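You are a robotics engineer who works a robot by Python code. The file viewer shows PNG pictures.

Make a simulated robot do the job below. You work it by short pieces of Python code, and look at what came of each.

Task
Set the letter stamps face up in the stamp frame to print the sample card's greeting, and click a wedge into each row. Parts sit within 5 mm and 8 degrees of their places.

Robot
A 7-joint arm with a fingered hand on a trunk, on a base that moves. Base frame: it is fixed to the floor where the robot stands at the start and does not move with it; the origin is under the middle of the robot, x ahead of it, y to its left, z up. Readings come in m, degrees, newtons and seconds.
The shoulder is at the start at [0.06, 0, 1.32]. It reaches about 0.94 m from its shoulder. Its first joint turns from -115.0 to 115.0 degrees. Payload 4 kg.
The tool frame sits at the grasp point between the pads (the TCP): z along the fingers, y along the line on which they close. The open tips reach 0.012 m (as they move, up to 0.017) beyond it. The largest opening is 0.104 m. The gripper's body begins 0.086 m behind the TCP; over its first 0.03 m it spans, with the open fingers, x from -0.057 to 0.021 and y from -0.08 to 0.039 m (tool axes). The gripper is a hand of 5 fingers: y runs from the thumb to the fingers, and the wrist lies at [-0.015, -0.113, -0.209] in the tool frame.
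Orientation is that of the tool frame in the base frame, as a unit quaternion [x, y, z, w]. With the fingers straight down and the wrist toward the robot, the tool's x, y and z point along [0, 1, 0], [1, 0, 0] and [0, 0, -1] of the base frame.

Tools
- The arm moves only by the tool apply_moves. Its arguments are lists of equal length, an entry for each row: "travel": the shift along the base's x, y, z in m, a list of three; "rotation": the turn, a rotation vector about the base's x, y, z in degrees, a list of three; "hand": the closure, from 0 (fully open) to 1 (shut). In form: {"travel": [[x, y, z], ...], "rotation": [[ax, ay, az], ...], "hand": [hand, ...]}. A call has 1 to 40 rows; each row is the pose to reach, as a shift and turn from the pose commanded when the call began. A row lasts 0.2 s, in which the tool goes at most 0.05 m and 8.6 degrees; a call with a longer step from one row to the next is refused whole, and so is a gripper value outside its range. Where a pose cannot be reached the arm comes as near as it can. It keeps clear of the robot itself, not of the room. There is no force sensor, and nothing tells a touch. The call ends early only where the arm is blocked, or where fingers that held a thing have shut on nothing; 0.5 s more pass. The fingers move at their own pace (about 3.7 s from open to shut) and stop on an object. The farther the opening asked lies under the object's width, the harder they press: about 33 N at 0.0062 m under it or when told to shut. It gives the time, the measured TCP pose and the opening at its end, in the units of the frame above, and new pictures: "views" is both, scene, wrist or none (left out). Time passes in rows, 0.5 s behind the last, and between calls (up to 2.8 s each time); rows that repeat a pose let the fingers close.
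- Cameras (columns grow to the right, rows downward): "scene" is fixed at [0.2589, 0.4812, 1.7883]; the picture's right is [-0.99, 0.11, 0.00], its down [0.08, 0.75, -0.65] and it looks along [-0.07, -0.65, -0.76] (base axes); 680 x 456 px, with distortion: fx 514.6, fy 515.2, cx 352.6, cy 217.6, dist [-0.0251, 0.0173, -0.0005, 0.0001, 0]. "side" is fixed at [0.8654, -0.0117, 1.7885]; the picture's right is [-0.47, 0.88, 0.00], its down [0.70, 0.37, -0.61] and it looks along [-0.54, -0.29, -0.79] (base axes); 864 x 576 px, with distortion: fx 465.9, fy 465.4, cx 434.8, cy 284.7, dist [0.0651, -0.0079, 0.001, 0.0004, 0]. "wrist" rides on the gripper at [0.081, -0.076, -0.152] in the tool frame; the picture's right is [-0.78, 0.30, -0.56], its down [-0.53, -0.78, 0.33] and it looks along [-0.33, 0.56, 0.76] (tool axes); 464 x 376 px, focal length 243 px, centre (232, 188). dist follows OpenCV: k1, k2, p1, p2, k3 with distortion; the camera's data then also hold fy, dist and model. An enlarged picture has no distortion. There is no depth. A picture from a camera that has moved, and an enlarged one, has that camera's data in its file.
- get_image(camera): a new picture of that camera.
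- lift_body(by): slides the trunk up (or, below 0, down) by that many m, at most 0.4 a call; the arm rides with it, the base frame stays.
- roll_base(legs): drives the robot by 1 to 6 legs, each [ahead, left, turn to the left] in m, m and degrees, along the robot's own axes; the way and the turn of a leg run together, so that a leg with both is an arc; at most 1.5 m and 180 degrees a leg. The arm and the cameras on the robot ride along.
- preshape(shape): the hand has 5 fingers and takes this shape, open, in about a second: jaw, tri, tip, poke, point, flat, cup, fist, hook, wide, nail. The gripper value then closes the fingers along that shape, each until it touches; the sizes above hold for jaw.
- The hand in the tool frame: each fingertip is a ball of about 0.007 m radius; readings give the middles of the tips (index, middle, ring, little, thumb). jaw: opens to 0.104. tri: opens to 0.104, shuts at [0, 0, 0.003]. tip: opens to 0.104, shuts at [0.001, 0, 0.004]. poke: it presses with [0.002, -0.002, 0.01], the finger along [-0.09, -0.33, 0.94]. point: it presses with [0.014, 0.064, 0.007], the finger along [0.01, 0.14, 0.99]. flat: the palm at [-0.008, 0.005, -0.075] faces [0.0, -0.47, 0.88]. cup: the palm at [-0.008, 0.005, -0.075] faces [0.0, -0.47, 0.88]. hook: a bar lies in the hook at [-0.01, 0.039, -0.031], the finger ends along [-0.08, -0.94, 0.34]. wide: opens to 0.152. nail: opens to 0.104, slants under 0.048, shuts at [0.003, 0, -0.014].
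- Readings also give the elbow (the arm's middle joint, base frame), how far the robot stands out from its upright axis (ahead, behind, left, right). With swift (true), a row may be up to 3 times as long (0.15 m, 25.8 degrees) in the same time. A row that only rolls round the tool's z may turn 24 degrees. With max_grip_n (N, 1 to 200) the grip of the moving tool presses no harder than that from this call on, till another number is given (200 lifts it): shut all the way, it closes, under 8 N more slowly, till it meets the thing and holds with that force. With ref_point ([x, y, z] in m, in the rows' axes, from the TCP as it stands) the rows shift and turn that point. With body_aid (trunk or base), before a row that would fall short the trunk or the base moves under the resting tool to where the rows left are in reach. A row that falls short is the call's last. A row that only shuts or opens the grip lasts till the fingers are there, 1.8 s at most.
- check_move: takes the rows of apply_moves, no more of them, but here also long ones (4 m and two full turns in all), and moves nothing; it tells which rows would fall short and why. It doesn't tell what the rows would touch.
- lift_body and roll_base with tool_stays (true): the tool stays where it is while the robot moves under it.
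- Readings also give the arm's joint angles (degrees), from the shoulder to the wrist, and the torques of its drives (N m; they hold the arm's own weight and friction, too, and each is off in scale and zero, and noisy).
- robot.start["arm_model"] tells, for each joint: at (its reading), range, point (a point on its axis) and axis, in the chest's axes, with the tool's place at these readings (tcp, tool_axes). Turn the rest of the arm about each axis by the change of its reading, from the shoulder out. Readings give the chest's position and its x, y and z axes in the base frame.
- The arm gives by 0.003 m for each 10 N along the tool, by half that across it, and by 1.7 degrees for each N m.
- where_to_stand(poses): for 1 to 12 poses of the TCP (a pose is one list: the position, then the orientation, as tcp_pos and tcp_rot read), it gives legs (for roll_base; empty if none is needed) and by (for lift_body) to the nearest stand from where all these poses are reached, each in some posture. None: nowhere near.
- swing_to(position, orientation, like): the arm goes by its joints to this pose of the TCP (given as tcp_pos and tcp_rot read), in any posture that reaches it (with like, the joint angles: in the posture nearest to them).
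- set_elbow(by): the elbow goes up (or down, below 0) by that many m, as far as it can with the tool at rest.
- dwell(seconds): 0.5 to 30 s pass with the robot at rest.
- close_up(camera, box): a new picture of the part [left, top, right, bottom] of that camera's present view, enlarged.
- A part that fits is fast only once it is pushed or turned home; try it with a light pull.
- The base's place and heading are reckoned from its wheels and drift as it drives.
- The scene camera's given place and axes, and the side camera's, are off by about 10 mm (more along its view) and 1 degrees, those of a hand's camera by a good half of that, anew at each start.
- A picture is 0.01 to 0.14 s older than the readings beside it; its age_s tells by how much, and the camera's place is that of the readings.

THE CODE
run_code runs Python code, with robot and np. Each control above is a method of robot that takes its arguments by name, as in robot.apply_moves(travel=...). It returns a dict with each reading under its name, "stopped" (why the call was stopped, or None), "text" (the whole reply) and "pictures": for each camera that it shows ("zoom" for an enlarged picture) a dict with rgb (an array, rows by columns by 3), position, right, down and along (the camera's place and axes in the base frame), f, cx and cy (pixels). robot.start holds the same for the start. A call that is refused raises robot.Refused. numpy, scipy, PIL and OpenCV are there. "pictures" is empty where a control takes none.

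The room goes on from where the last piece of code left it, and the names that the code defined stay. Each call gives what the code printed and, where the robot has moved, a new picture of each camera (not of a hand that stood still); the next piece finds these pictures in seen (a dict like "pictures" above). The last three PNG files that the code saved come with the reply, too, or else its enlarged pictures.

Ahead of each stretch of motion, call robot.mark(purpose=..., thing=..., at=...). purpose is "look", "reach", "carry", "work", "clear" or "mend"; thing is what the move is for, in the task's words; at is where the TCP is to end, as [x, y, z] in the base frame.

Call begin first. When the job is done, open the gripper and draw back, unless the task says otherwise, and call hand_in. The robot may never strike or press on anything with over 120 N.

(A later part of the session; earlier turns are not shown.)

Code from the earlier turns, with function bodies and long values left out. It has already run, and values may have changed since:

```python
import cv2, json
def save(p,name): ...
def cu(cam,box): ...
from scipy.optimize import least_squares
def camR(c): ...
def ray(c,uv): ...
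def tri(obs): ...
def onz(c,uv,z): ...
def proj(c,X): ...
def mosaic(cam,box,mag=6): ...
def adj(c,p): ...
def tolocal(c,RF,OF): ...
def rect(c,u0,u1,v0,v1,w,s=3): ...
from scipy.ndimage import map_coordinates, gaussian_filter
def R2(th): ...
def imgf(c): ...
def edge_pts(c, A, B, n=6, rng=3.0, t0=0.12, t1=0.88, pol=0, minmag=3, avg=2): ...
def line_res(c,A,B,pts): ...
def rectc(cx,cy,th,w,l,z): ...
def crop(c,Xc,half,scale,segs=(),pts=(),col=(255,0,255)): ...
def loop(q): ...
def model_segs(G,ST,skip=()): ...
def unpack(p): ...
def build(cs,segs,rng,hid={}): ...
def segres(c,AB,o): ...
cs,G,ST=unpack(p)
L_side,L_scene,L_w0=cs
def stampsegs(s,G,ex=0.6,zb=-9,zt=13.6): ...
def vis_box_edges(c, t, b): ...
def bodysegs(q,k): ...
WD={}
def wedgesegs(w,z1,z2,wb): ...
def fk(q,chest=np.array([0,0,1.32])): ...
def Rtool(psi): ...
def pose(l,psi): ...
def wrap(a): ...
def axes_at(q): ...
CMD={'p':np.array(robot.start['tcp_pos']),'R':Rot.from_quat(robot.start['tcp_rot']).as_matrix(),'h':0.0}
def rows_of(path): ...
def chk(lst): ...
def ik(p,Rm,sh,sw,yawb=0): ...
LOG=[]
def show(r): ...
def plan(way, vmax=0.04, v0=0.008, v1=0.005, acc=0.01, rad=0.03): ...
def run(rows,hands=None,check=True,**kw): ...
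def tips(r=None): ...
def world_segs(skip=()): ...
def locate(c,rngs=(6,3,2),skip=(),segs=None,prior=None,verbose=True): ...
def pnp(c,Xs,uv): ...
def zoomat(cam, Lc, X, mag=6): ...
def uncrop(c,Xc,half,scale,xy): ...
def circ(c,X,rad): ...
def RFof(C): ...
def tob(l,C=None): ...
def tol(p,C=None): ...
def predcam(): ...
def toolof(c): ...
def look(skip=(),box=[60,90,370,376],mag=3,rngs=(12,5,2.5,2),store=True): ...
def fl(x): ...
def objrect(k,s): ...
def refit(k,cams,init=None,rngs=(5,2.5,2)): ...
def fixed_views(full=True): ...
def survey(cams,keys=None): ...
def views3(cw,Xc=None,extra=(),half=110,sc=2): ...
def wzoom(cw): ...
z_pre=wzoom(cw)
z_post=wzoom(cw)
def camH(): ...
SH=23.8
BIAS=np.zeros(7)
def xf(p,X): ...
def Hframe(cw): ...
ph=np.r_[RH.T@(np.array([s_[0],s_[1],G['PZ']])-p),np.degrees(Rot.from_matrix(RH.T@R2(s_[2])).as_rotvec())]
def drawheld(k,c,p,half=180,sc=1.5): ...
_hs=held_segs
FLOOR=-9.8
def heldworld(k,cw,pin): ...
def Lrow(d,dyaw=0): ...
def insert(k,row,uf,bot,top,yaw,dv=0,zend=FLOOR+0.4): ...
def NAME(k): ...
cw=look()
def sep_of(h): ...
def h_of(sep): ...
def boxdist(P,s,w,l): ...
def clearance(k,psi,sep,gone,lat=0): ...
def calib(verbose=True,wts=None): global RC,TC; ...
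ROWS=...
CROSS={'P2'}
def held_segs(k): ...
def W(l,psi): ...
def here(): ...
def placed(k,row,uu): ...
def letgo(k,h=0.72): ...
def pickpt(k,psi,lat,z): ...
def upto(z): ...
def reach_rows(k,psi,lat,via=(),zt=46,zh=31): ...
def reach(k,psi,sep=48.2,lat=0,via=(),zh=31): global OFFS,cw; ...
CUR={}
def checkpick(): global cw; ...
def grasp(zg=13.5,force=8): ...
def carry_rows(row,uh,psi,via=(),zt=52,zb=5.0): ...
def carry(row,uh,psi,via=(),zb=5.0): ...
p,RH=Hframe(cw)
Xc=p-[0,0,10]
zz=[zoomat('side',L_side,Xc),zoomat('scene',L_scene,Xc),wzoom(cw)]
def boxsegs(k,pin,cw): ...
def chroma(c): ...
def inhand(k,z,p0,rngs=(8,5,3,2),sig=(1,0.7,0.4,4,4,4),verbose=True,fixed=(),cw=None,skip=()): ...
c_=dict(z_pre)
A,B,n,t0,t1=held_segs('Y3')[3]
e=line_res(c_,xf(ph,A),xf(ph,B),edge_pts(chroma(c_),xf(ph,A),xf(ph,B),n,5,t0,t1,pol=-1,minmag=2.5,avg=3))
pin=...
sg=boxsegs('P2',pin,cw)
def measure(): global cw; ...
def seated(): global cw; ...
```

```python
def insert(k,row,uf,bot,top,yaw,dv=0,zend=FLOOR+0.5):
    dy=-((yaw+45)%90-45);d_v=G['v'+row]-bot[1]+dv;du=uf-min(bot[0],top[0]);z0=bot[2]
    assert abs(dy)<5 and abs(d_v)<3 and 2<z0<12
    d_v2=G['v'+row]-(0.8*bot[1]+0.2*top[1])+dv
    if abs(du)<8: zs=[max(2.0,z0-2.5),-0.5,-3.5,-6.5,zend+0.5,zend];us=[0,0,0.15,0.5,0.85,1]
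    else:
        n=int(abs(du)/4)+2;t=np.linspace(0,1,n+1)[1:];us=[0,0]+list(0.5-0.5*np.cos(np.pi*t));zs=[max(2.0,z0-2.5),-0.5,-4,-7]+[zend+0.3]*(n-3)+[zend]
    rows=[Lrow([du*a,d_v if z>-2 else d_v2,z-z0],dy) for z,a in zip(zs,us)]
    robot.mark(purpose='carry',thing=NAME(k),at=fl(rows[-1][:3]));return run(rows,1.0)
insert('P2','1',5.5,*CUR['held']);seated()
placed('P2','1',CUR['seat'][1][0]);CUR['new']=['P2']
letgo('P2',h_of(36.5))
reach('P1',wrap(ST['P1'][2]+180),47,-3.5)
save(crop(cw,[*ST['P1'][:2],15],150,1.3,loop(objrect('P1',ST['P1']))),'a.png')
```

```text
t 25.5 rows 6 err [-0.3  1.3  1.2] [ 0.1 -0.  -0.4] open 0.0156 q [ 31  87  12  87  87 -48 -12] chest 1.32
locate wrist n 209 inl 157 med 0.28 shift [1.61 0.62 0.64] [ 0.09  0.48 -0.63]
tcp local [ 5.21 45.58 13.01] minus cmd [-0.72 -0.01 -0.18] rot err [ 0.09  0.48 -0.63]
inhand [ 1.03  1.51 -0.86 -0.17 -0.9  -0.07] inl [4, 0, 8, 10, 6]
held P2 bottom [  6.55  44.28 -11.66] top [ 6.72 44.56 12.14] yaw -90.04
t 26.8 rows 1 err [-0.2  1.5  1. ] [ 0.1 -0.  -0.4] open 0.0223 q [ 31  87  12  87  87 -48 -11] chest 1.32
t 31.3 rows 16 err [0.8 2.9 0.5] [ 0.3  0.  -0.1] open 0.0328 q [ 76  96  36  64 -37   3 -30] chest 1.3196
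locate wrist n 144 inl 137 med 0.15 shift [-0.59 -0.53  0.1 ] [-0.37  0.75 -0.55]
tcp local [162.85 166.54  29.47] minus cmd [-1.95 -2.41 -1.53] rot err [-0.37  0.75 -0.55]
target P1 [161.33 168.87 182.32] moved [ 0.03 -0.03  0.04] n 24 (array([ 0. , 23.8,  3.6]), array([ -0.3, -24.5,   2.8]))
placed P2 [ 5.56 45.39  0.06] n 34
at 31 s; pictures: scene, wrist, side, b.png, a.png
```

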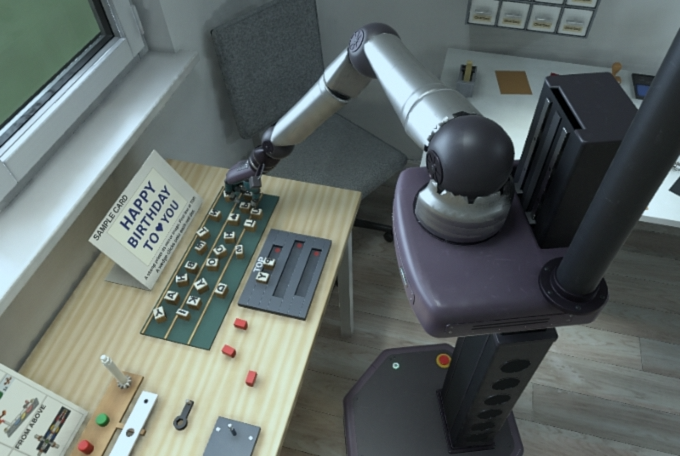

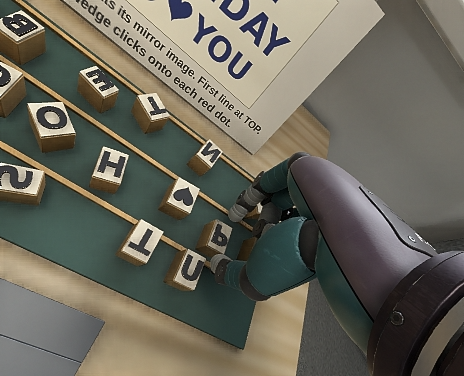

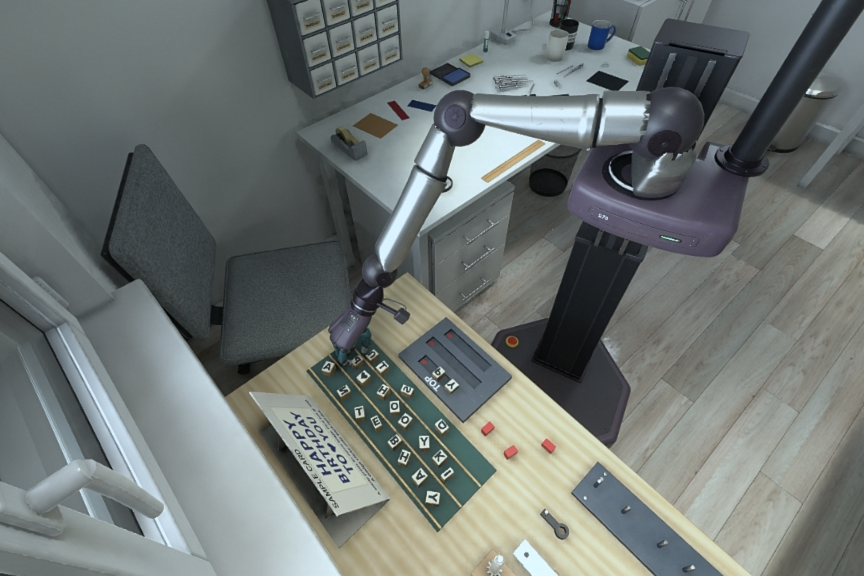

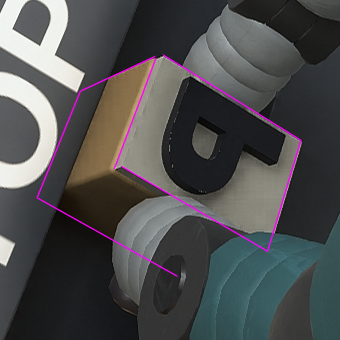

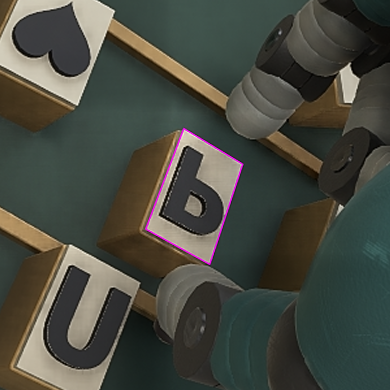

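```python
calib()
def chkway(way):
    # long rows, split so that no row turns over 60 degrees
    P=[here()]+[np.r_[p,y] for p,y in way];rows=[]
    for a,b in zip(P[:-1],P[1:]):
        n=max(1,int(np.ceil(abs(b[3]-a[3])/60)));rows+=[a+(b-a)*(i+1)/n for i in range(n)]
    t=robot.check_move(travel=[fl(q[:3]-CMD['p']) for q in rows],rotation=[[0.,0.,float(q[3]-CMD['yaw'])] for q in rows],hand=[0.7]*len(rows))['text']
    return len(rows),t.split('\n')[0]
def pk(k,psi,z,lat=0): return W(pickpt(k,psi,lat,z),psi)
for sg in (-1,1):
    print(sg,chkway([pk('P1',2.3,13),pk('P1',2.3,52),W([28,45,52],sg*180),W([28,45,14],sg*180),W([0,45,12],sg*180),W([0,45,46],sg*180),pk('A1',0,46),pk('A1',0,13),pk('A1',0,52),W([20,45,52],0),W([20,45,12],0)]))
```

```text
[-0.72 -0.09 -1.05 -0.19  0.47  0.01  0.01 -0.2  -0.23 -0.24  0.23  0.19]
[[-0.44  0.07  0.07  0.02 -0.23 -0.17]
 [-0.46 -0.03 -0.17  0.08 -0.25 -0.14]
 [ 1.31 -0.03  0.99 -0.05  0.2   0.15]
 [ 0.9   0.54  0.61 -0.03  0.14  0.04]
 [ 0.47  0.04 -0.76 -0.06  0.21  0.1 ]
 [ 0.21 -0.37  0.25  0.05  0.06  0.06]
 [-0.17  0.41  0.29 -0.02  0.06 -0.13]
 [-0.91 -0.75 -0.12 -0.04  0.3  -0.06]]
-1 (16, 'every row is in reach')
1 (15, 'every row is in reach')
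at 31 s; pictures: scene, wrist, side
```

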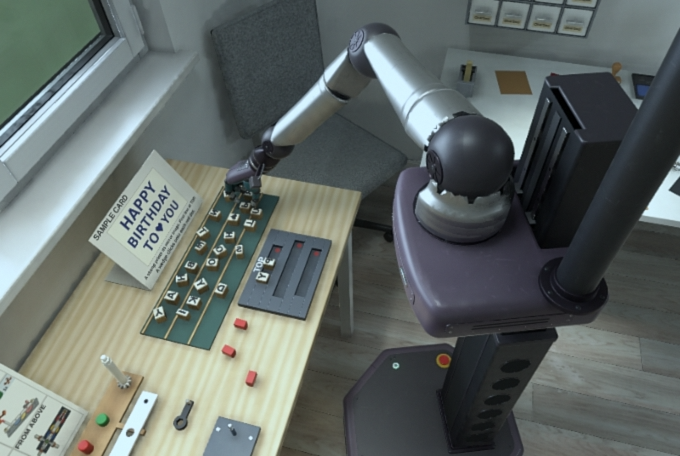

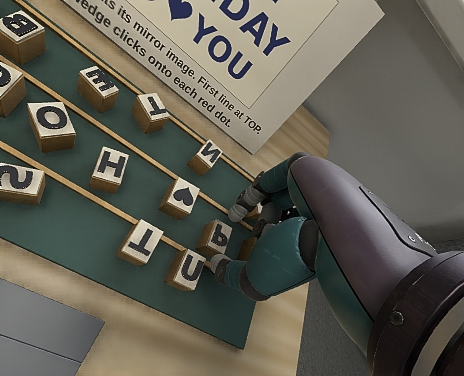

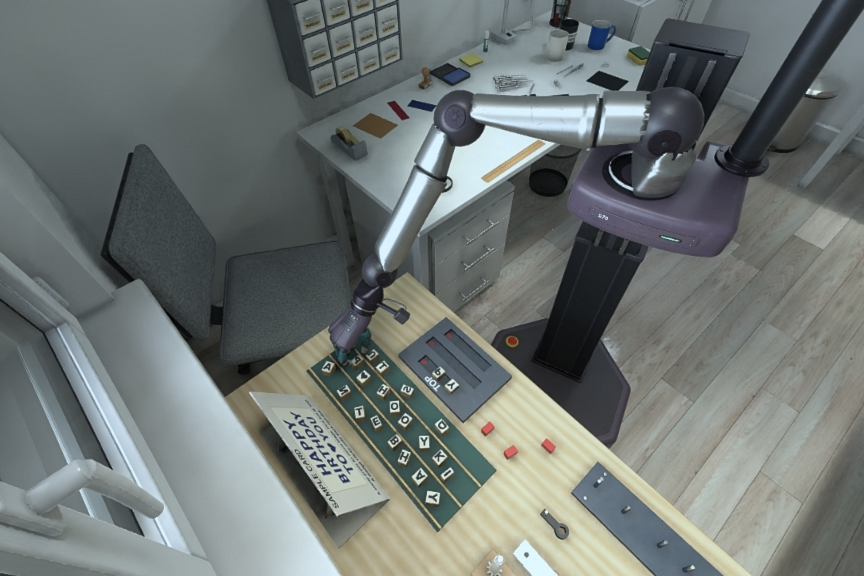

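```python
grasp(13.4)
carry('1',29.5,-180)
```

```text
t 33.9 rows 5 err [2.  1.3 2.5] [ 0.3  0.  -0.1] open 0.0225 q [ 76  99  38  60 -38   5 -32] chest 1.3196
tips [ 0.2 17.6  3.5] [ -0.3 -18.    3.3]
t 41.1 rows 28 err [-0.7  0.5  0.4] [ 0.1 -0.1  0.2] open 0.0225 q [  4 110 -64  56  68  86 143] chest 1.32
locate wrist n 196 inl 163 med 0.17 shift [-0.7   0.3  -0.09] [ 0.14 -0.36 -0.  ]
tcp local [26.01 45.77 25.72] minus cmd [ 0.34  0.7  -0.83] rot err [ 0.14 -0.36 -0.  ]
inhand [-4.42 -0.77  2.15  1.54 -0.6   1.84] inl [5, 0, 2, 10, 12, 6, 4, 0, 0, 0, 0, 1, 0, 0, 0]
held P1 bottom [30.32 45.95  4.1 ] top [30.41 46.53 27.9 ] yaw -178.17
slot v 45.08
at 41 s; pictures: scene, wrist, side, a.png
```

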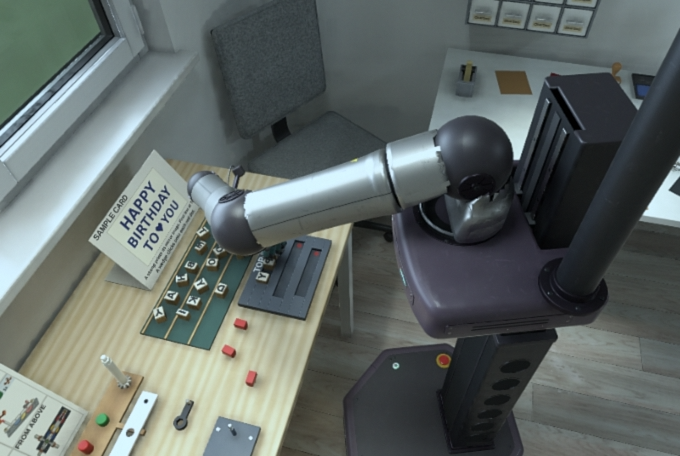

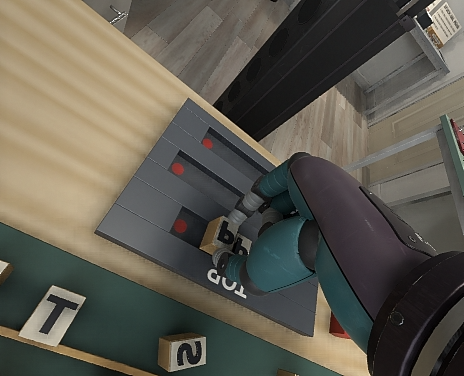

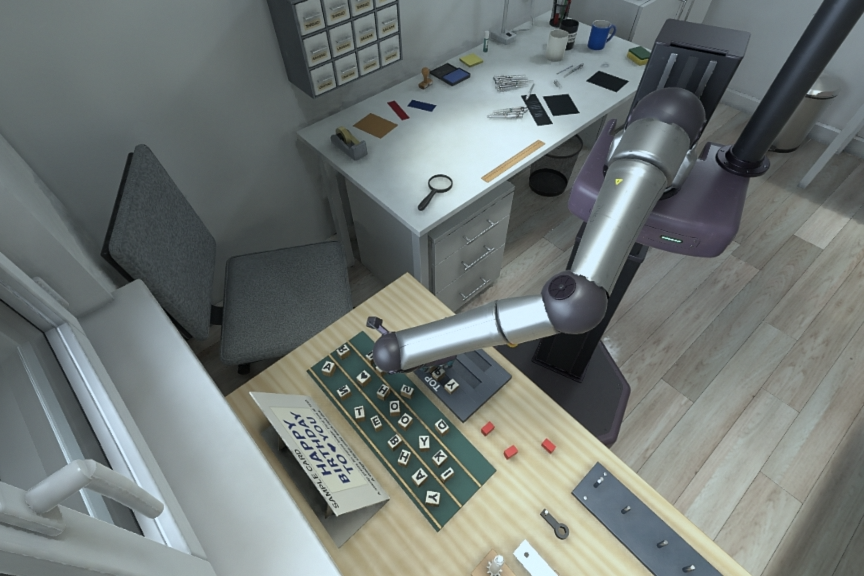

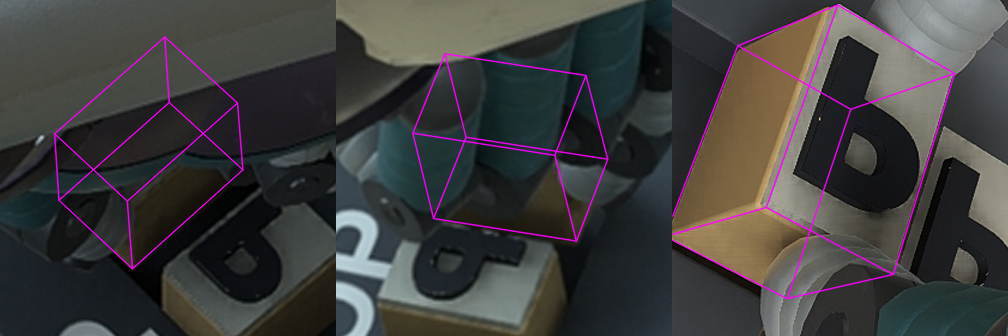

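```python
z=wzoom(cw);c=dict(z);c.update(camH())
pin=CUR['pin2']
save(np.hstack([crop(c,[-4,0,-10],150,2.5,[(xf(pin,s[0]),xf(pin,s[1])) for s in held_segs('P1')]),crop(c,[-4,0,-10],150,2.5)]),'a.png')
for i,(A,B,n,t0,t1) in enumerate(held_segs('P1')):
    print(i,(line_res(c,xf(pin,A),xf(pin,B),edge_pts(c,xf(pin,A),xf(pin,B),n,4,t0,t1,minmag=2.5,avg=3))-BIAS[i]).round(1))
print(LOG[-1]['elbow'])
```

```text
0 [ 0.  -0.  -0.3 -0.2 -0.3]
1 [1.  1.  1.  1.1 1.1 4.1 1.2 1.2 1.2]
2 [-0.3  2.8  2.5 -0.6 -2.3 -1.2 -1.5 -1.7 -1.9 -2. ]
3 []
4 [ 0.   0.   0.1  0.1  0.  -0.   0.   0.   0.1  0.   0.  -0.1]
5 [ 0.1  0.1 -0.  -0.2 -0.2 -0.3]
6 [-0.8 -0.6 -0.2  0.1  0.4  0.8  1.1  1.4  1.9  2.1]
[0.3904, -0.0195, 1.2006]
at 41 s; pictures: a.png
```

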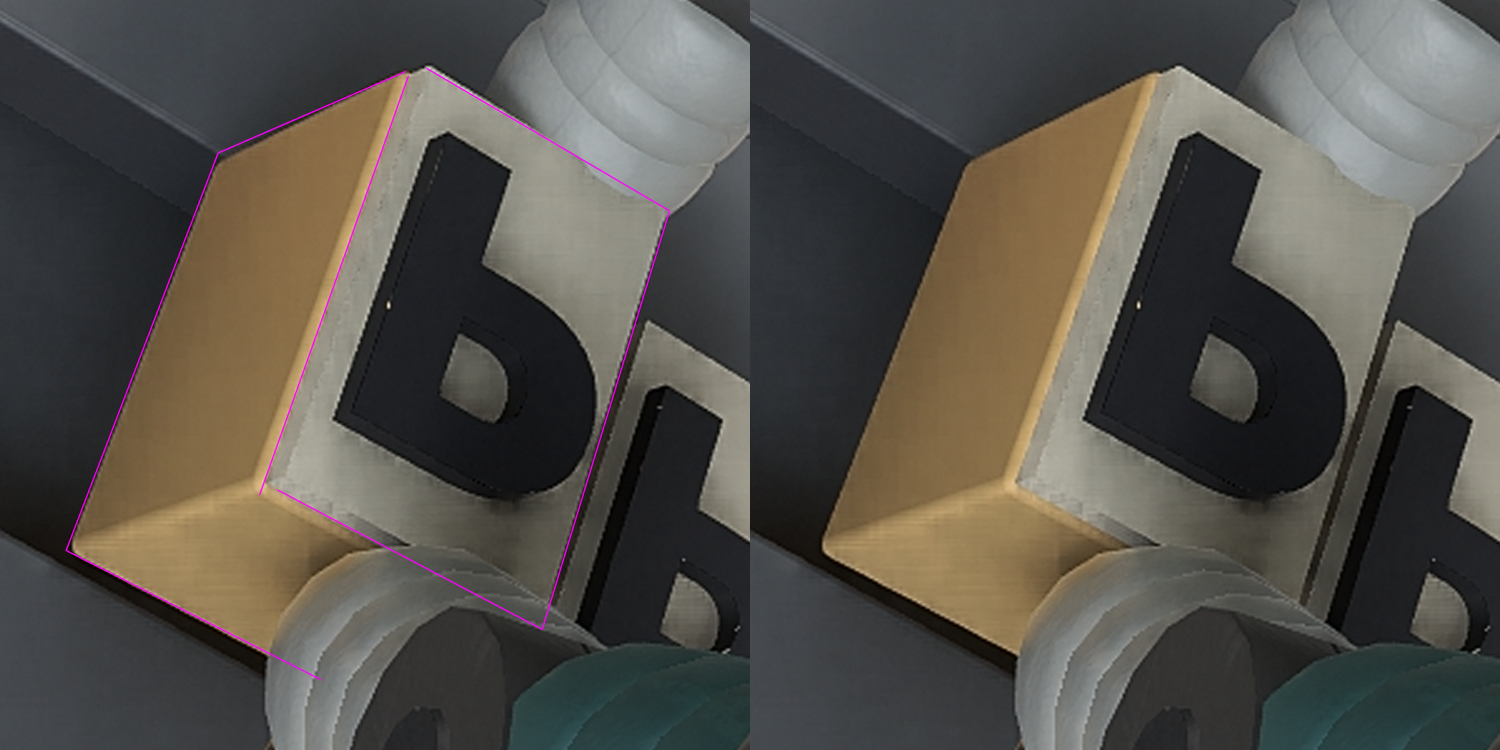

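```python
def held_segs(k):
    if k in ST:
        w,L=ST[k][3],G['PL']
        if k in CROSS: w,L=L,w
        t=rectc(0,0,0,w,L,0);m=rectc(0,0,0,w,L,-1.9);a=rectc(0,0,0,w+.4,L+.4,-2);b=rectc(0,0,0,w+.5,L+.5,-SH)
        e=max(0.15,(w/2-3.7)/w)
        return [(m[0],m[1],6,.08,e),(t[1],t[2],10,.2,.95),(t[2],t[3],10,.05,.95),(m[3],m[0],10,.1,.9),(b[3],b[0],12,.08,.92),(b[0],b[1],6,.1,e+.1),(a[3],b[3],10,.1,.9)]
    return _hs(k)
import inspect
def inhand(k,z,p0,rngs=(8,5,3,2),sig=(1,0.7,0.4,4,4,4),verbose=True,fixed=(),cw=None,skip=()):
    c=dict(z);c.update(camH());imgf(c);cc=chroma(c);S=held_segs(k);p=np.array(p0,float);p0=p.copy();bias=BIAS if k in ST else np.zeros(7)
    fx=[];ray_=p0[:3]-c['position'];ray_/=np.linalg.norm(ray_)
    if len(fixed):
        pw,RH=Hframe(cw)
        for q in fixed:
            o=dict(q);Rm=RH.T@camR(q);o.update(position=RH.T@(q['position']-pw),right=Rm[:,0],down=Rm[:,1],along=Rm[:,2]);imgf(o);fx.append(o)
        w,L=(ST[k][3],G['PL']) if k in ST else WD[k][3:5]
        if k in CROSS: w,L=L,w
        tl=loop(rectc(0,0,0,w,L,0))
    for rng in rngs:
        ob=[]
        for i,(A,B,n,t0,t1) in enumerate(S):
            if i in skip: continue
            if i in (0,3) and k in ST: q=edge_pts(cc,xf(p,A),xf(p,B),n,rng,t0,t1,pol=-1,minmag=2.5,avg=3)
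            elif i>=4 and rng>4: q=edge_pts(cc,xf(p,A),xf(p,B),n,rng,t0,t1,pol=1,minmag=2.5,avg=3)
            else: q=edge_pts(c,xf(p,A),xf(p,B),n,rng+(1 if rng<3 else 0),t0,t1,minmag=4,avg=3)
            ob.append((c,A,B,q,bias[i]))
        if rng<=3:
            for o in fx:
                for A,B in tl: ob.append((o,A,B,edge_pts(o,xf(p,A),xf(p,B),8,2,0.08,0.92,pol=1,minmag=15,avg=1),0))
        def f(x): return [line_res(o,xf(x,A),xf(x,B),q)-b for o,A,B,q,b in ob]
        for it in range(4):
            e=np.concatenate(f(p));w_=1/np.sqrt(1+(e/(max(.5,rng/5)*(3 if it==0 else 1)))**2)
            p=least_squares(lambda x:np.r_[w_*np.concatenate(f(x)),(x-p0)/np.array(sig)],p).x
    inl=[int((abs(a)<.8).sum()) for a in f(p)];CUR['inl']=inl
    if verbose: print('inhand',p.round(2),'inl',inl)
    return p,c
c_=dict(z_pre);c_.update(camH());A,B,n,t0,t1=held_segs('Y3')[0]
e=line_res(c_,xf(ph,A),xf(ph,B),edge_pts(chroma(c_),xf(ph,A),xf(ph,B),n,5,t0,t1,pol=-1,minmag=2.5,avg=3));print(e.round(1));BIAS[0]=np.median(e)
inhand('Y3',z_post,ph)
inhand('P2',zz[2],np.array([-.1,-.2,2.15,0,0,0]))
pin,c=inhand('P1',z,CUR['pin']);CUR['pin2']=pin;CUR['held']=heldworld('P1',cw,pin)
save(crop(c,[-4,0,-10],150,1.5,[(xf(pin,s[0]),xf(pin,s[1])) for s in held_segs('P1')]),'a.png')
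```

```text
[-0.6 -0.5 -0.6 -0.4 -0.4 -0.4]
inhand [-0.47  0.03  2.   -0.59  0.17  1.16] inl [6, 10, 10, 10, 12, 6, 10]
inhand [-0.17  0.27  1.62 -0.72 -0.   -0.24] inl [5, 10, 4, 10, 12, 0, 10]
inhand [-4.21 -0.06  1.67 -0.42 -0.58  0.91] inl [6, 9, 6, 10, 12, 6, 10]
held P1 bottom [30.12 46.06  3.62] top [30.21 45.82 27.42] yaw -179.08
at 41 s; pictures: a.png
```

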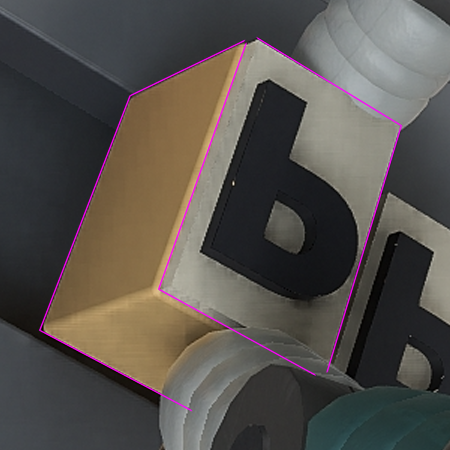

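```python
insert('P1','1',-1.0,*CUR['held'])
def seated():
    global cw
    k=CUR['k'];cw=look(skip=ROWS[CUR['row']]);z=wzoom(cw)
    pin,c=inhand(k,z,CUR['pin2'],sig=(.7,.5,.15,2,2,2),skip=(4,5));CUR['seat']=heldworld(k,cw,pin);save(drawheld(k,c,pin,170,1),'b.png')
    d=pin-CUR['pin2'];ok=abs(d[:3]).max()<1.2 and sum(CUR['inl'])>=22 and CUR['seat'][0][2]<FLOOR+1.6
    if not ok: raise RuntimeError('check seat')
seated()
```

```text
t 43.8 rows 11 err [0.4 0.4 0.8] [0.  0.2 0.1] open 0.0224 q [  1 110 -61  55  68  85 147] chest 1.3201
locate wrist n 196 inl 166 med 0.18 shift [-0.98  0.02  0.78] [ 0.07 -0.42 -0.07]
tcp local [-5.16 44.47 13.72] minus cmd [0.14 0.34 0.04] rot err [ 0.07 -0.42 -0.07]
inhand [-4.2  -0.05  1.65 -0.82 -0.44  0.89] inl [6, 6, 8, 10, 10]
held P1 bottom [-0.98 44.83 -8.39] top [-0.97 44.45 15.41] yaw 179.91
at 44 s; pictures: scene, wrist, side, b.png
```

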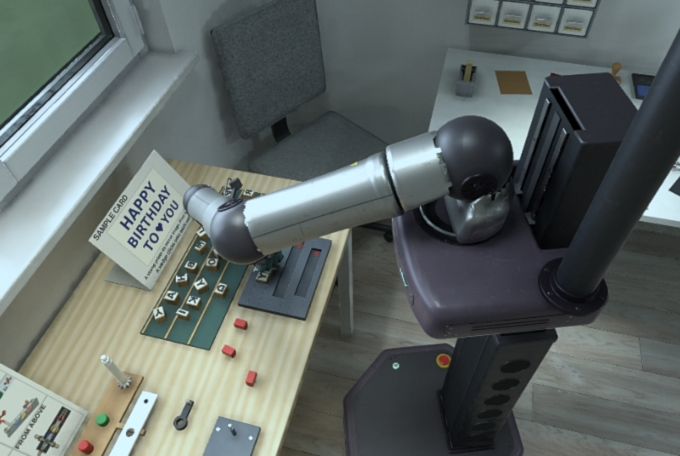

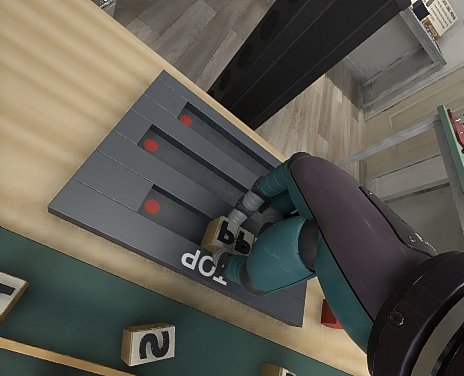

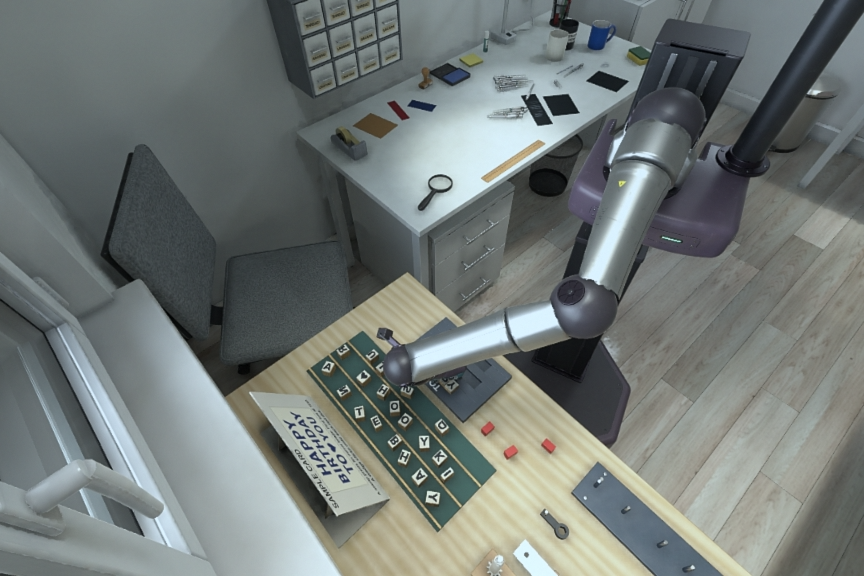

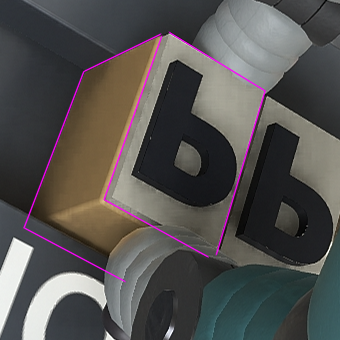

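```python
print(chkway([upto(46),pk('A1',0,46),pk('A1',0,13),pk('A1',0,52),W([24,45,52],0),W([20,45,12],0),W([20,45,46],0),pk('H1',26,46),pk('H1',26,13)]))
placed('P1','1',-1.0);ST['P2'][0]=-19.2;CUR['new']=['Y3','P2','P1']
letgo('P1')
reach('A1',ST['A1'][2])
def pickpic(): k=CUR['k'];s=ST[k] if k in ST else WD[k];save(crop(cw,[*s[:2],12],150,1.2,loop(objrect(k,s))),'a.png')
def framepic(name='b.png',cam='side',s=3):
    z=zoomat(cam,L_side if cam=='side' else L_scene,[8,-4,10],5);save(rect(z,-100,115,-80,80,FLOOR+SH,s),name);return z
pickpic();framepic()
```

```text
(12, 'every row is in reach')
t 45.1 rows 1 err [0.5 0.4 0.7] [0.  0.2 0.1] open 0.0278 q [  1 110 -61  55  68  85 147] chest 1.3201
t 51.0 rows 27 err [-0.3 -0.2  1.4] [-0.3  0.2  0.2] open 0.0324 q [ 18  87   1  71   6 -14  -5] chest 1.32
locate wrist n 148 inl 141 med 0.09 shift [0.96 1.86 0.92] [-0.28  0.02  0.11]
tcp local [-138.59  232.94   31.5 ] minus cmd [0.76 1.21 0.5 ] rot err [-0.28  0.02  0.11]
target A1 [-139.58  231.92   -0.06] moved [-0.01  0.    0.02] n 22 (array([-0.4, 24.1,  4.1]), array([ -0.9, -24.9,   3.3]))
placed Y3 [-39.36  45.59  -0.02] n 24
placed P2 [-19.31  44.44   0.01] n 19
placed P1 [-1.27 44.42 -0.23] n 26
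at 51 s; pictures: scene, wrist, side, a.png, b.png
```

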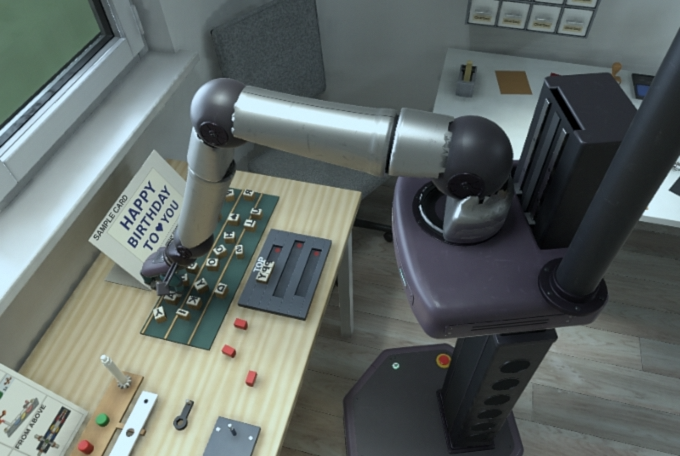

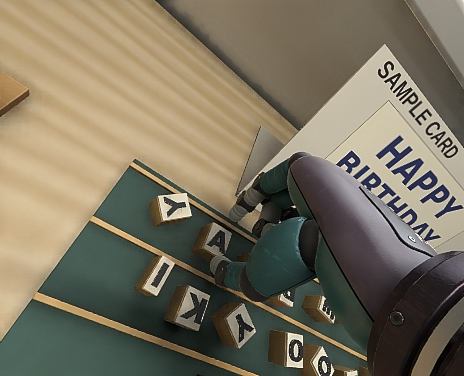

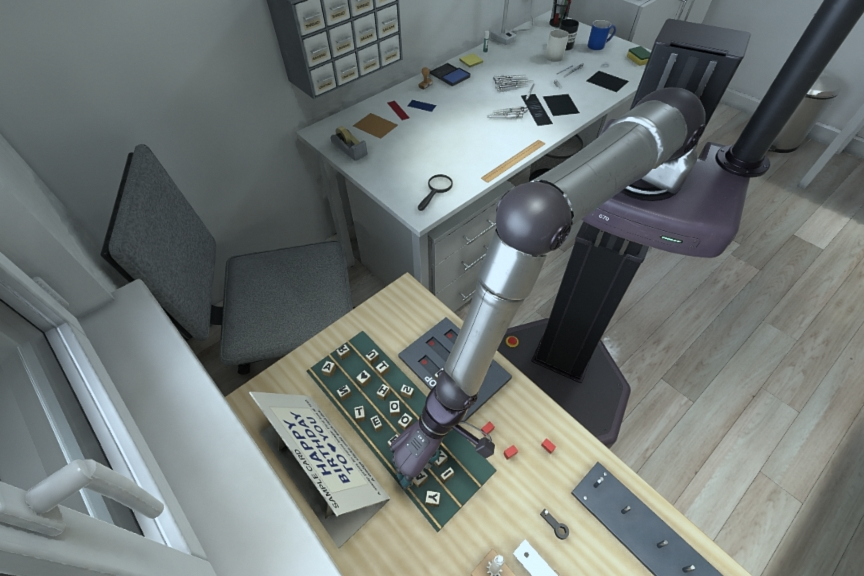

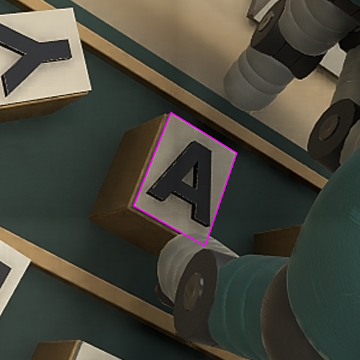

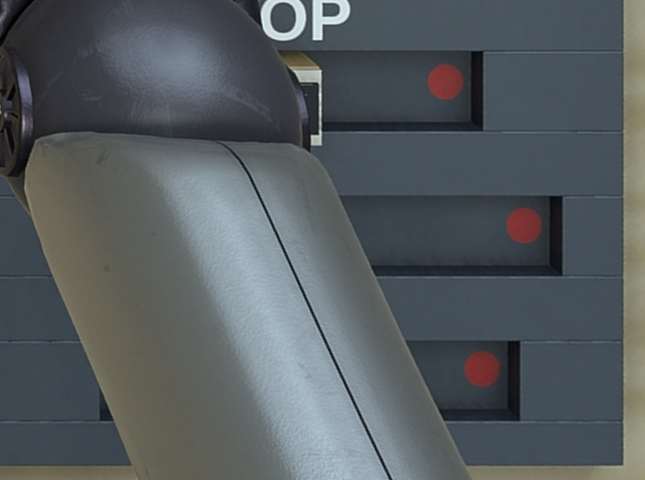

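```python
def ufinal(k,row):
    i=ROWS[row].index(k)
    if i==0: return G['l'+row]+ST[k][3]/2+0.85
    j=ROWS[row][i-1];return ST[j][0]+(ST[j][3]+ST[k][3])/2+1.1
def good():
    n=CUR['inl'][:7];d=CUR['pin2']-CUR['pin']
    if not(sum(n)>=48 and n[4]>=8 and n[6]>=6 and abs(d[:3]).max()<1.5 and abs(d[3:]).max()<2.6): raise RuntimeError('check the held part')
def setit(psi,via=(),zg=13.4):
    k=CUR['k'];row=[i for i in ROWS if k in ROWS[i]][0];assert CUR['ok']
    grasp(zg);carry(row,ufinal(k,row)+5,psi,via,zb=5.5);good();finish()
def finish():
    k=CUR['k'];row=CUR['row']
    insert(k,row,ufinal(k,row),*CUR['held']);seated()
    placed(k,row,CUR['seat'][1][0]);CUR['new']=[k];letgo(k);calib(False)
calib(False)
setit(0)
reach('H1',ST['H1'][2])
```

```text
t 53.7 rows 5 err [1.2 1.2 0.1] [-0.3  0.2  0.2] open 0.0221 q [ 18  90   0  68   6 -15  -5] chest 1.32
tips [ 0.5 16.4  4.4] [ -0.1 -19.9   3.1]
t 56.5 rows 11 err [0.4 0.4 2.3] [ 0.1  0.1 -0. ] open 0.0221 q [ 49  83   3 100 -24 -38  -6] chest 1.32
locate wrist n 329 inl 273 med 0.18 shift [1.4  0.81 2.18] [-0.28  0.49  0.  ]
tcp local [24.03 45.39 28.08] minus cmd [-0.04 -0.01  1.03] rot err [-0.28  0.49  0.  ]
inhand [ 0.7  -1.25  3.24  0.94  0.08 -0.13] inl [5, 10, 10, 10, 12, 6, 6, 7, 5, 6, 8, 3, 8, 7, 8]
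held A1 bottom [24.53 44.43  7.52] top [24.76 44.16 31.32] yaw -0.13
slot v 45.08
t 57.9 rows 6 err [ 0.7 -0.5  2.2] [ 0.   0.2 -0.2] open 0.0221 q [ 48  86   3  98 -23 -38  -7] chest 1.3201
locate wrist n 271 inl 214 med 0.17 shift [1.8  0.93 2.28] [-0.2   0.46 -0.14]
tcp local [19.1  46.23 11.59] minus cmd [0.67 0.13 1.3 ] rot err [-0.2   0.46 -0.14]
inhand [ 0.74 -1.28  3.24  1.12  0.01 -0.14] inl [5, 10, 10, 10, 0]
held A1 bottom [19.67 45.34 -8.98] top [19.86 44.96 14.82] yaw -0.16
t 59.2 rows 1 err [-0.4  0.7  2.4] [-0.1  0.1 -0.2] open 0.0288 q [ 48  86   3  98 -23 -39  -7] chest 1.3201
t 61.8 rows 10 err [-0.3  0.5  1. ] [-0.2  0.3  0.2] open 0.0352 q [ 51  96  37  65 -61   4  -7] chest 1.32
locate wrist n 169 inl 161 med 0.12 shift [ 0.87  1.2  -0.2 ] [-0.38  0.08 -0.02]
tcp local [-88.34 230.64  30.01] minus cmd [ 0.68  0.09 -0.99] rot err [-0.38  0.08 -0.02]
target H1 [-89.04 230.45  26.56] moved [-0.06  0.01 -0.04] n 22 (array([-0.1, 23.6,  4.3]), array([ -0.5, -24.6,   2.8]))
placed A1 [19.23 45.03 -0.02] n 37
at 62 s; pictures: scene, wrist, side, a.png, b.png
```

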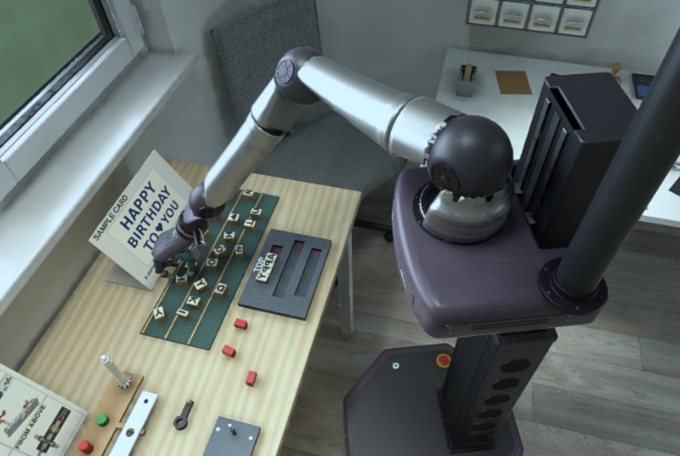

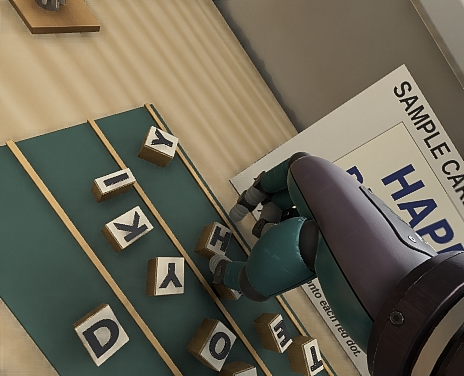

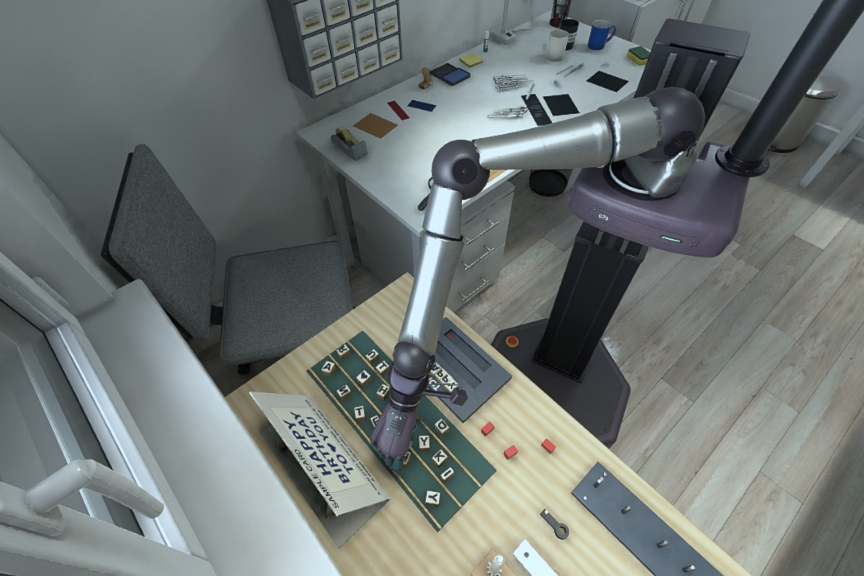

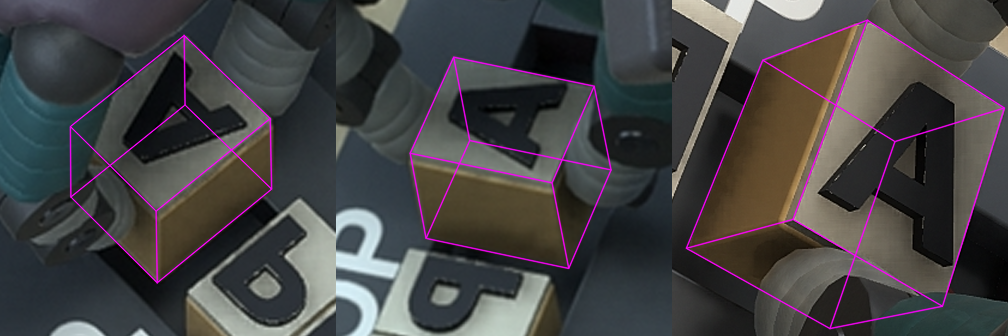

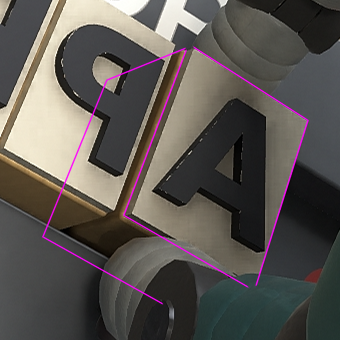

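```python
def face(c,k,zoff=0.8,s=20):
    o=ST[k];a,b=np.meshgrid(np.arange(-11,11,1/s),np.arange(13,-13,-1/s))
    X=np.stack([a.ravel(),b.ravel(),0*a.ravel()],1)@R2(o[2]).T+[o[0],o[1],G['PZ']+zoff];q=proj(c,X).astype(np.float32)
    return cv2.remap(c['rgb'],q[:,0].reshape(a.shape),q[:,1].reshape(a.shape),cv2.INTER_CUBIC)
def band(pr,lo,hi):
    g=np.gradient(gaussian_filter(pr,3));i=lo[0]+np.argmin(g[lo[0]:lo[1]]);j=hi[0]+np.argmax(g[hi[0]:hi[1]]);return 13-(i+j)/40,(j-i)/20
for k in ('H1','H2'):
    for c in (L_side,L_scene,L_w0):
        f=face(c,k).astype(float).mean(2)
        bar=band(f[:,205:235].mean(1),(190,260),(260,330));s1=band(f[:,105:130].mean(1),(45,130),(390,475));s2=band(f[:,310:335].mean(1),(45,130),(390,475))
        print(k,c['cam'],bar,s1,s2,'bar above middle by %.2f'%(bar[0]-(s1[0]+s2[0])/2))
```

```text
H1 side (np.float64(0.34999999999999964), np.float64(3.9)) (np.float64(-0.025000000000000355), np.float64(17.45)) (np.float64(0.0), np.float64(17.5)) bar above middle by 0.36
H1 scene (np.float64(0.375), np.float64(3.85)) (np.float64(0.0), np.float64(17.5)) (np.float64(0.05000000000000071), np.float64(17.5)) bar above middle by 0.35
H1 wrist (np.float64(0.6500000000000004), np.float64(5.5)) (np.float64(0.3000000000000007), np.float64(19.1)) (np.float64(0.3000000000000007), np.float64(19.1)) bar above middle by 0.35
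H2 side (np.float64(-0.375), np.float64(3.95)) (np.float64(-0.025000000000000355), np.float64(17.65)) (np.float64(0.0), np.float64(17.6)) bar above middle by -0.36
H2 scene (np.float64(-0.375), np.float64(3.85)) (np.float64(0.0), np.float64(17.5)) (np.float64(0.0), np.float64(17.4)) bar above middle by -0.38
H2 wrist (np.float64(-0.15000000000000036), np.float64(5.0)) (np.float64(0.22499999999999964), np.float64(18.65)) (np.float64(0.22499999999999964), np.float64(18.65)) bar above middle by -0.38
at 62 s; pictures: none, as the robot has not moved
```

```python
ST['H2'][2]+=180
def finish():
    k=CUR['k'];row=CUR['row'];tipz=max(t[2] for t in tips())
    zend=max(FLOOR+0.4,(7.3+tipz)+CUR['pin2'][2]-SH)
    insert(k,row,ufinal(k,row),*CUR['held'],zend=zend);seated()
    placed(k,row,CUR['seat'][1][0]);CUR['new']=[k];letgo(k);calib(False)
def seated():
    global cw
    k=CUR['k'];cw=look(skip=ROWS[CUR['row']]);z=wzoom(cw)
    pin,c=inhand(k,z,CUR['pin2'],sig=(.7,.5,.15,2,2,2),skip=(4,5));CUR['seat']=heldworld(k,cw,pin);save(drawheld(k,c,pin,170,0.8),'b.png')
    d=pin-CUR['pin2'];ok=abs(d[:3]).max()<1.2 and sum(CUR['inl'])>=22 and CUR['seat'][0][2]<FLOOR+2.2
    if not ok: raise RuntimeError('check seat')
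setit(0,zg=13.8)
print(chkway([upto(46),pk('Y1',-51,46),pk('Y1',-51,13),pk('Y1',-51,52),W([-62,-4,52],-180),W([-66,-4,12],-180),W([-66,-4,46],-180),pk('A2',29.5,46),pk('A2',29.5,13)]))
reach('Y1',ST['Y1'][2]-180)
```

```text
t 65.0 rows 5 err [0.  0.8 0.7] [-0.1  0.4  0. ] open 0.0235 q [ 51  99  38  62 -62   4  -9] chest 1.3206
tips [ 0.4 17.5  4.3] [ -0.3 -17.5   2. ]
t 67.8 rows 11 err [0.8 1.4 0. ] [0.1 0.1 0.2] open 0.0235 q [ 52  83   2  98 -29 -37  -4] chest 1.3201
locate wrist n 326 inl 270 med 0.18 shift [ 0.92 -0.25  0.09] [-0.01  0.51  0.26]
tcp local [44.11 45.5  26.76] minus cmd [-0.9   0.12 -0.68] rot err [-0.01  0.51  0.26]
inhand [-0.28  0.33  1.26 -0.82 -0.29  0.1 ] inl [5, 1, 7, 10, 5, 6, 10, 3, 7, 4, 8, 2, 1, 5, 7]
held H1 bottom [43.76 45.48  4.23] top [43.84 45.83 28.03] yaw 0.36
slot v 45.08
Traceback (most recent call last):
  File "code38", line 14, in <module>
    setit(0,zg=13.8)
    ~~~~~^^^^^^^^^^^
  File "code36", line 11, in setit
    grasp(zg);carry(row,ufinal(k,row)+5,psi,via,zb=5.5);good();finish()
                                                        ~~~~^^
  File "code36", line 8, in good
    if not(sum(n)>=48 and n[4]>=8 and n[6]>=6 and abs(d[:3]).max()<1.5 and abs(d[3:]).max()<2.6): raise RuntimeError('check the held part')
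                                                                                                  ^^^^^^^^^^^^^^^^^^^^^^^^^^^^^^^^^^^^^^^^^
RuntimeError: check the held part
at 68 s; pictures: scene, wrist, side, a.png
```

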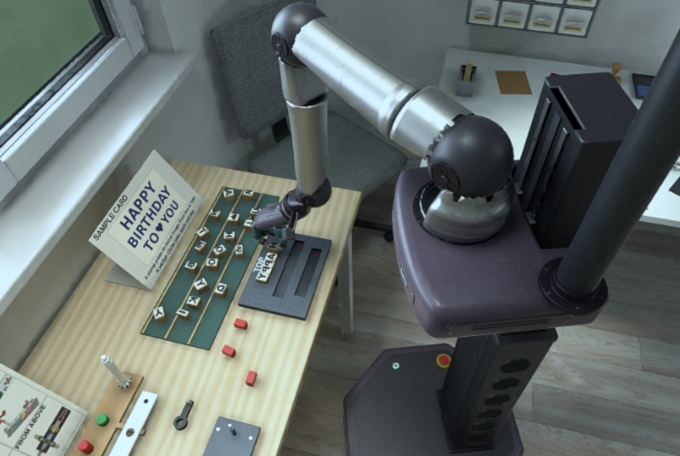

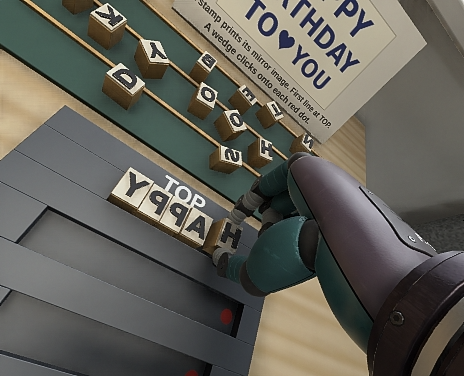

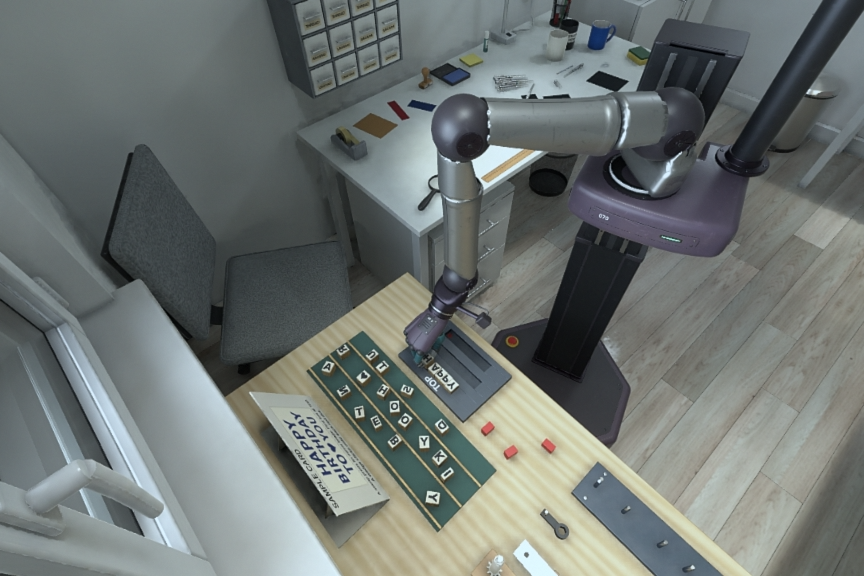

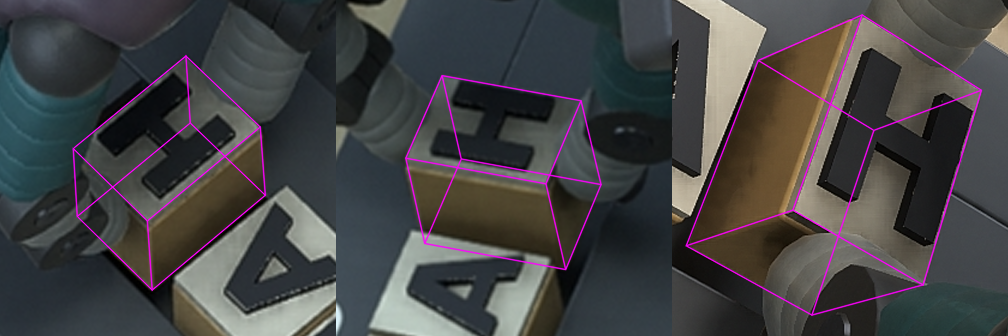

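```python
def good():
    n=CUR['inl'];d=CUR['pin2']-CUR['pin']
    if not(n[0]+n[2]+n[5]+n[6]>=20 and n[3]>=8 and n[4]>=4 and abs(d[:3]).max()<1.6 and abs(d[3:]).max()<2.6): raise RuntimeError('check the held part')
good();finish()
print(chkway([upto(46),pk('Y1',-51,46),pk('Y1',-51,13),pk('Y1',-51,52),W([-62,-4,52],-180),W([-66,-4,12],-180),W([-66,-4,46],-180),pk('A2',29.5,46),pk('A2',29.5,13)]))
reach('Y1',ST['Y1'][2]-180)
```

```text
t 69.2 rows 6 err [0.  1.  1.5] [ 0.1 -0.1  0.2] open 0.0236 q [ 51  85   2  97 -27 -38  -4] chest 1.3201
locate wrist n 249 inl 202 med 0.17 shift [ 0.3  -0.04  1.73] [-0.12  0.39  0.03]
tcp local [40.31 44.55 14.83] minus cmd [-0.84 -0.36  0.97] rot err [-0.12  0.39  0.03]
inhand [-0.22  0.16  1.26 -0.66 -0.2   0.38] inl [5, 5, 7, 10, 2]
held H1 bottom [40.04 44.38 -7.71] top [40.1  44.71 16.09] yaw 0.05
t 69.9 rows 1 err [0.  1.2 1.3] [ 0.1 -0.1  0.2] open 0.0274 q [ 51  85   2  97 -27 -38  -4] chest 1.3201
(14, "would fall short: row 14 (row 14: the arm would meet the robot's body; short by 0.023 m and 0.0 degrees; the last pose is in reach with the trunk moved by -0.15 m; with body_aid the robot looks for a place from which the rows are in reach)")
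t 73.6 rows 12 err [ 0.2 -0.1 -0.3] [-0.1 -0.   0.1] open 0.0344 q [  7  92   7  55 105 -41 -55] chest 1.3207
locate wrist n 78 inl 57 med 0.18 shift [ 1.17  0.35 -0.11] [0.16 0.1  0.12]
tcp local [-185.81  239.65   30.64] minus cmd [ 0.92  1.05 -0.36] rot err [0.16 0.1  0.12]
target Y1 [-186.91  238.48  129.15] moved [-0.03 -0.12 -0.16] n 13 (array([ 0.1, 23.1,  4.1]), array([ -0.4, -24.7,   1.8]))
placed H1 [40.67 44.69  0.07] n 43
at 74 s; pictures: scene, wrist, side, b.png
```

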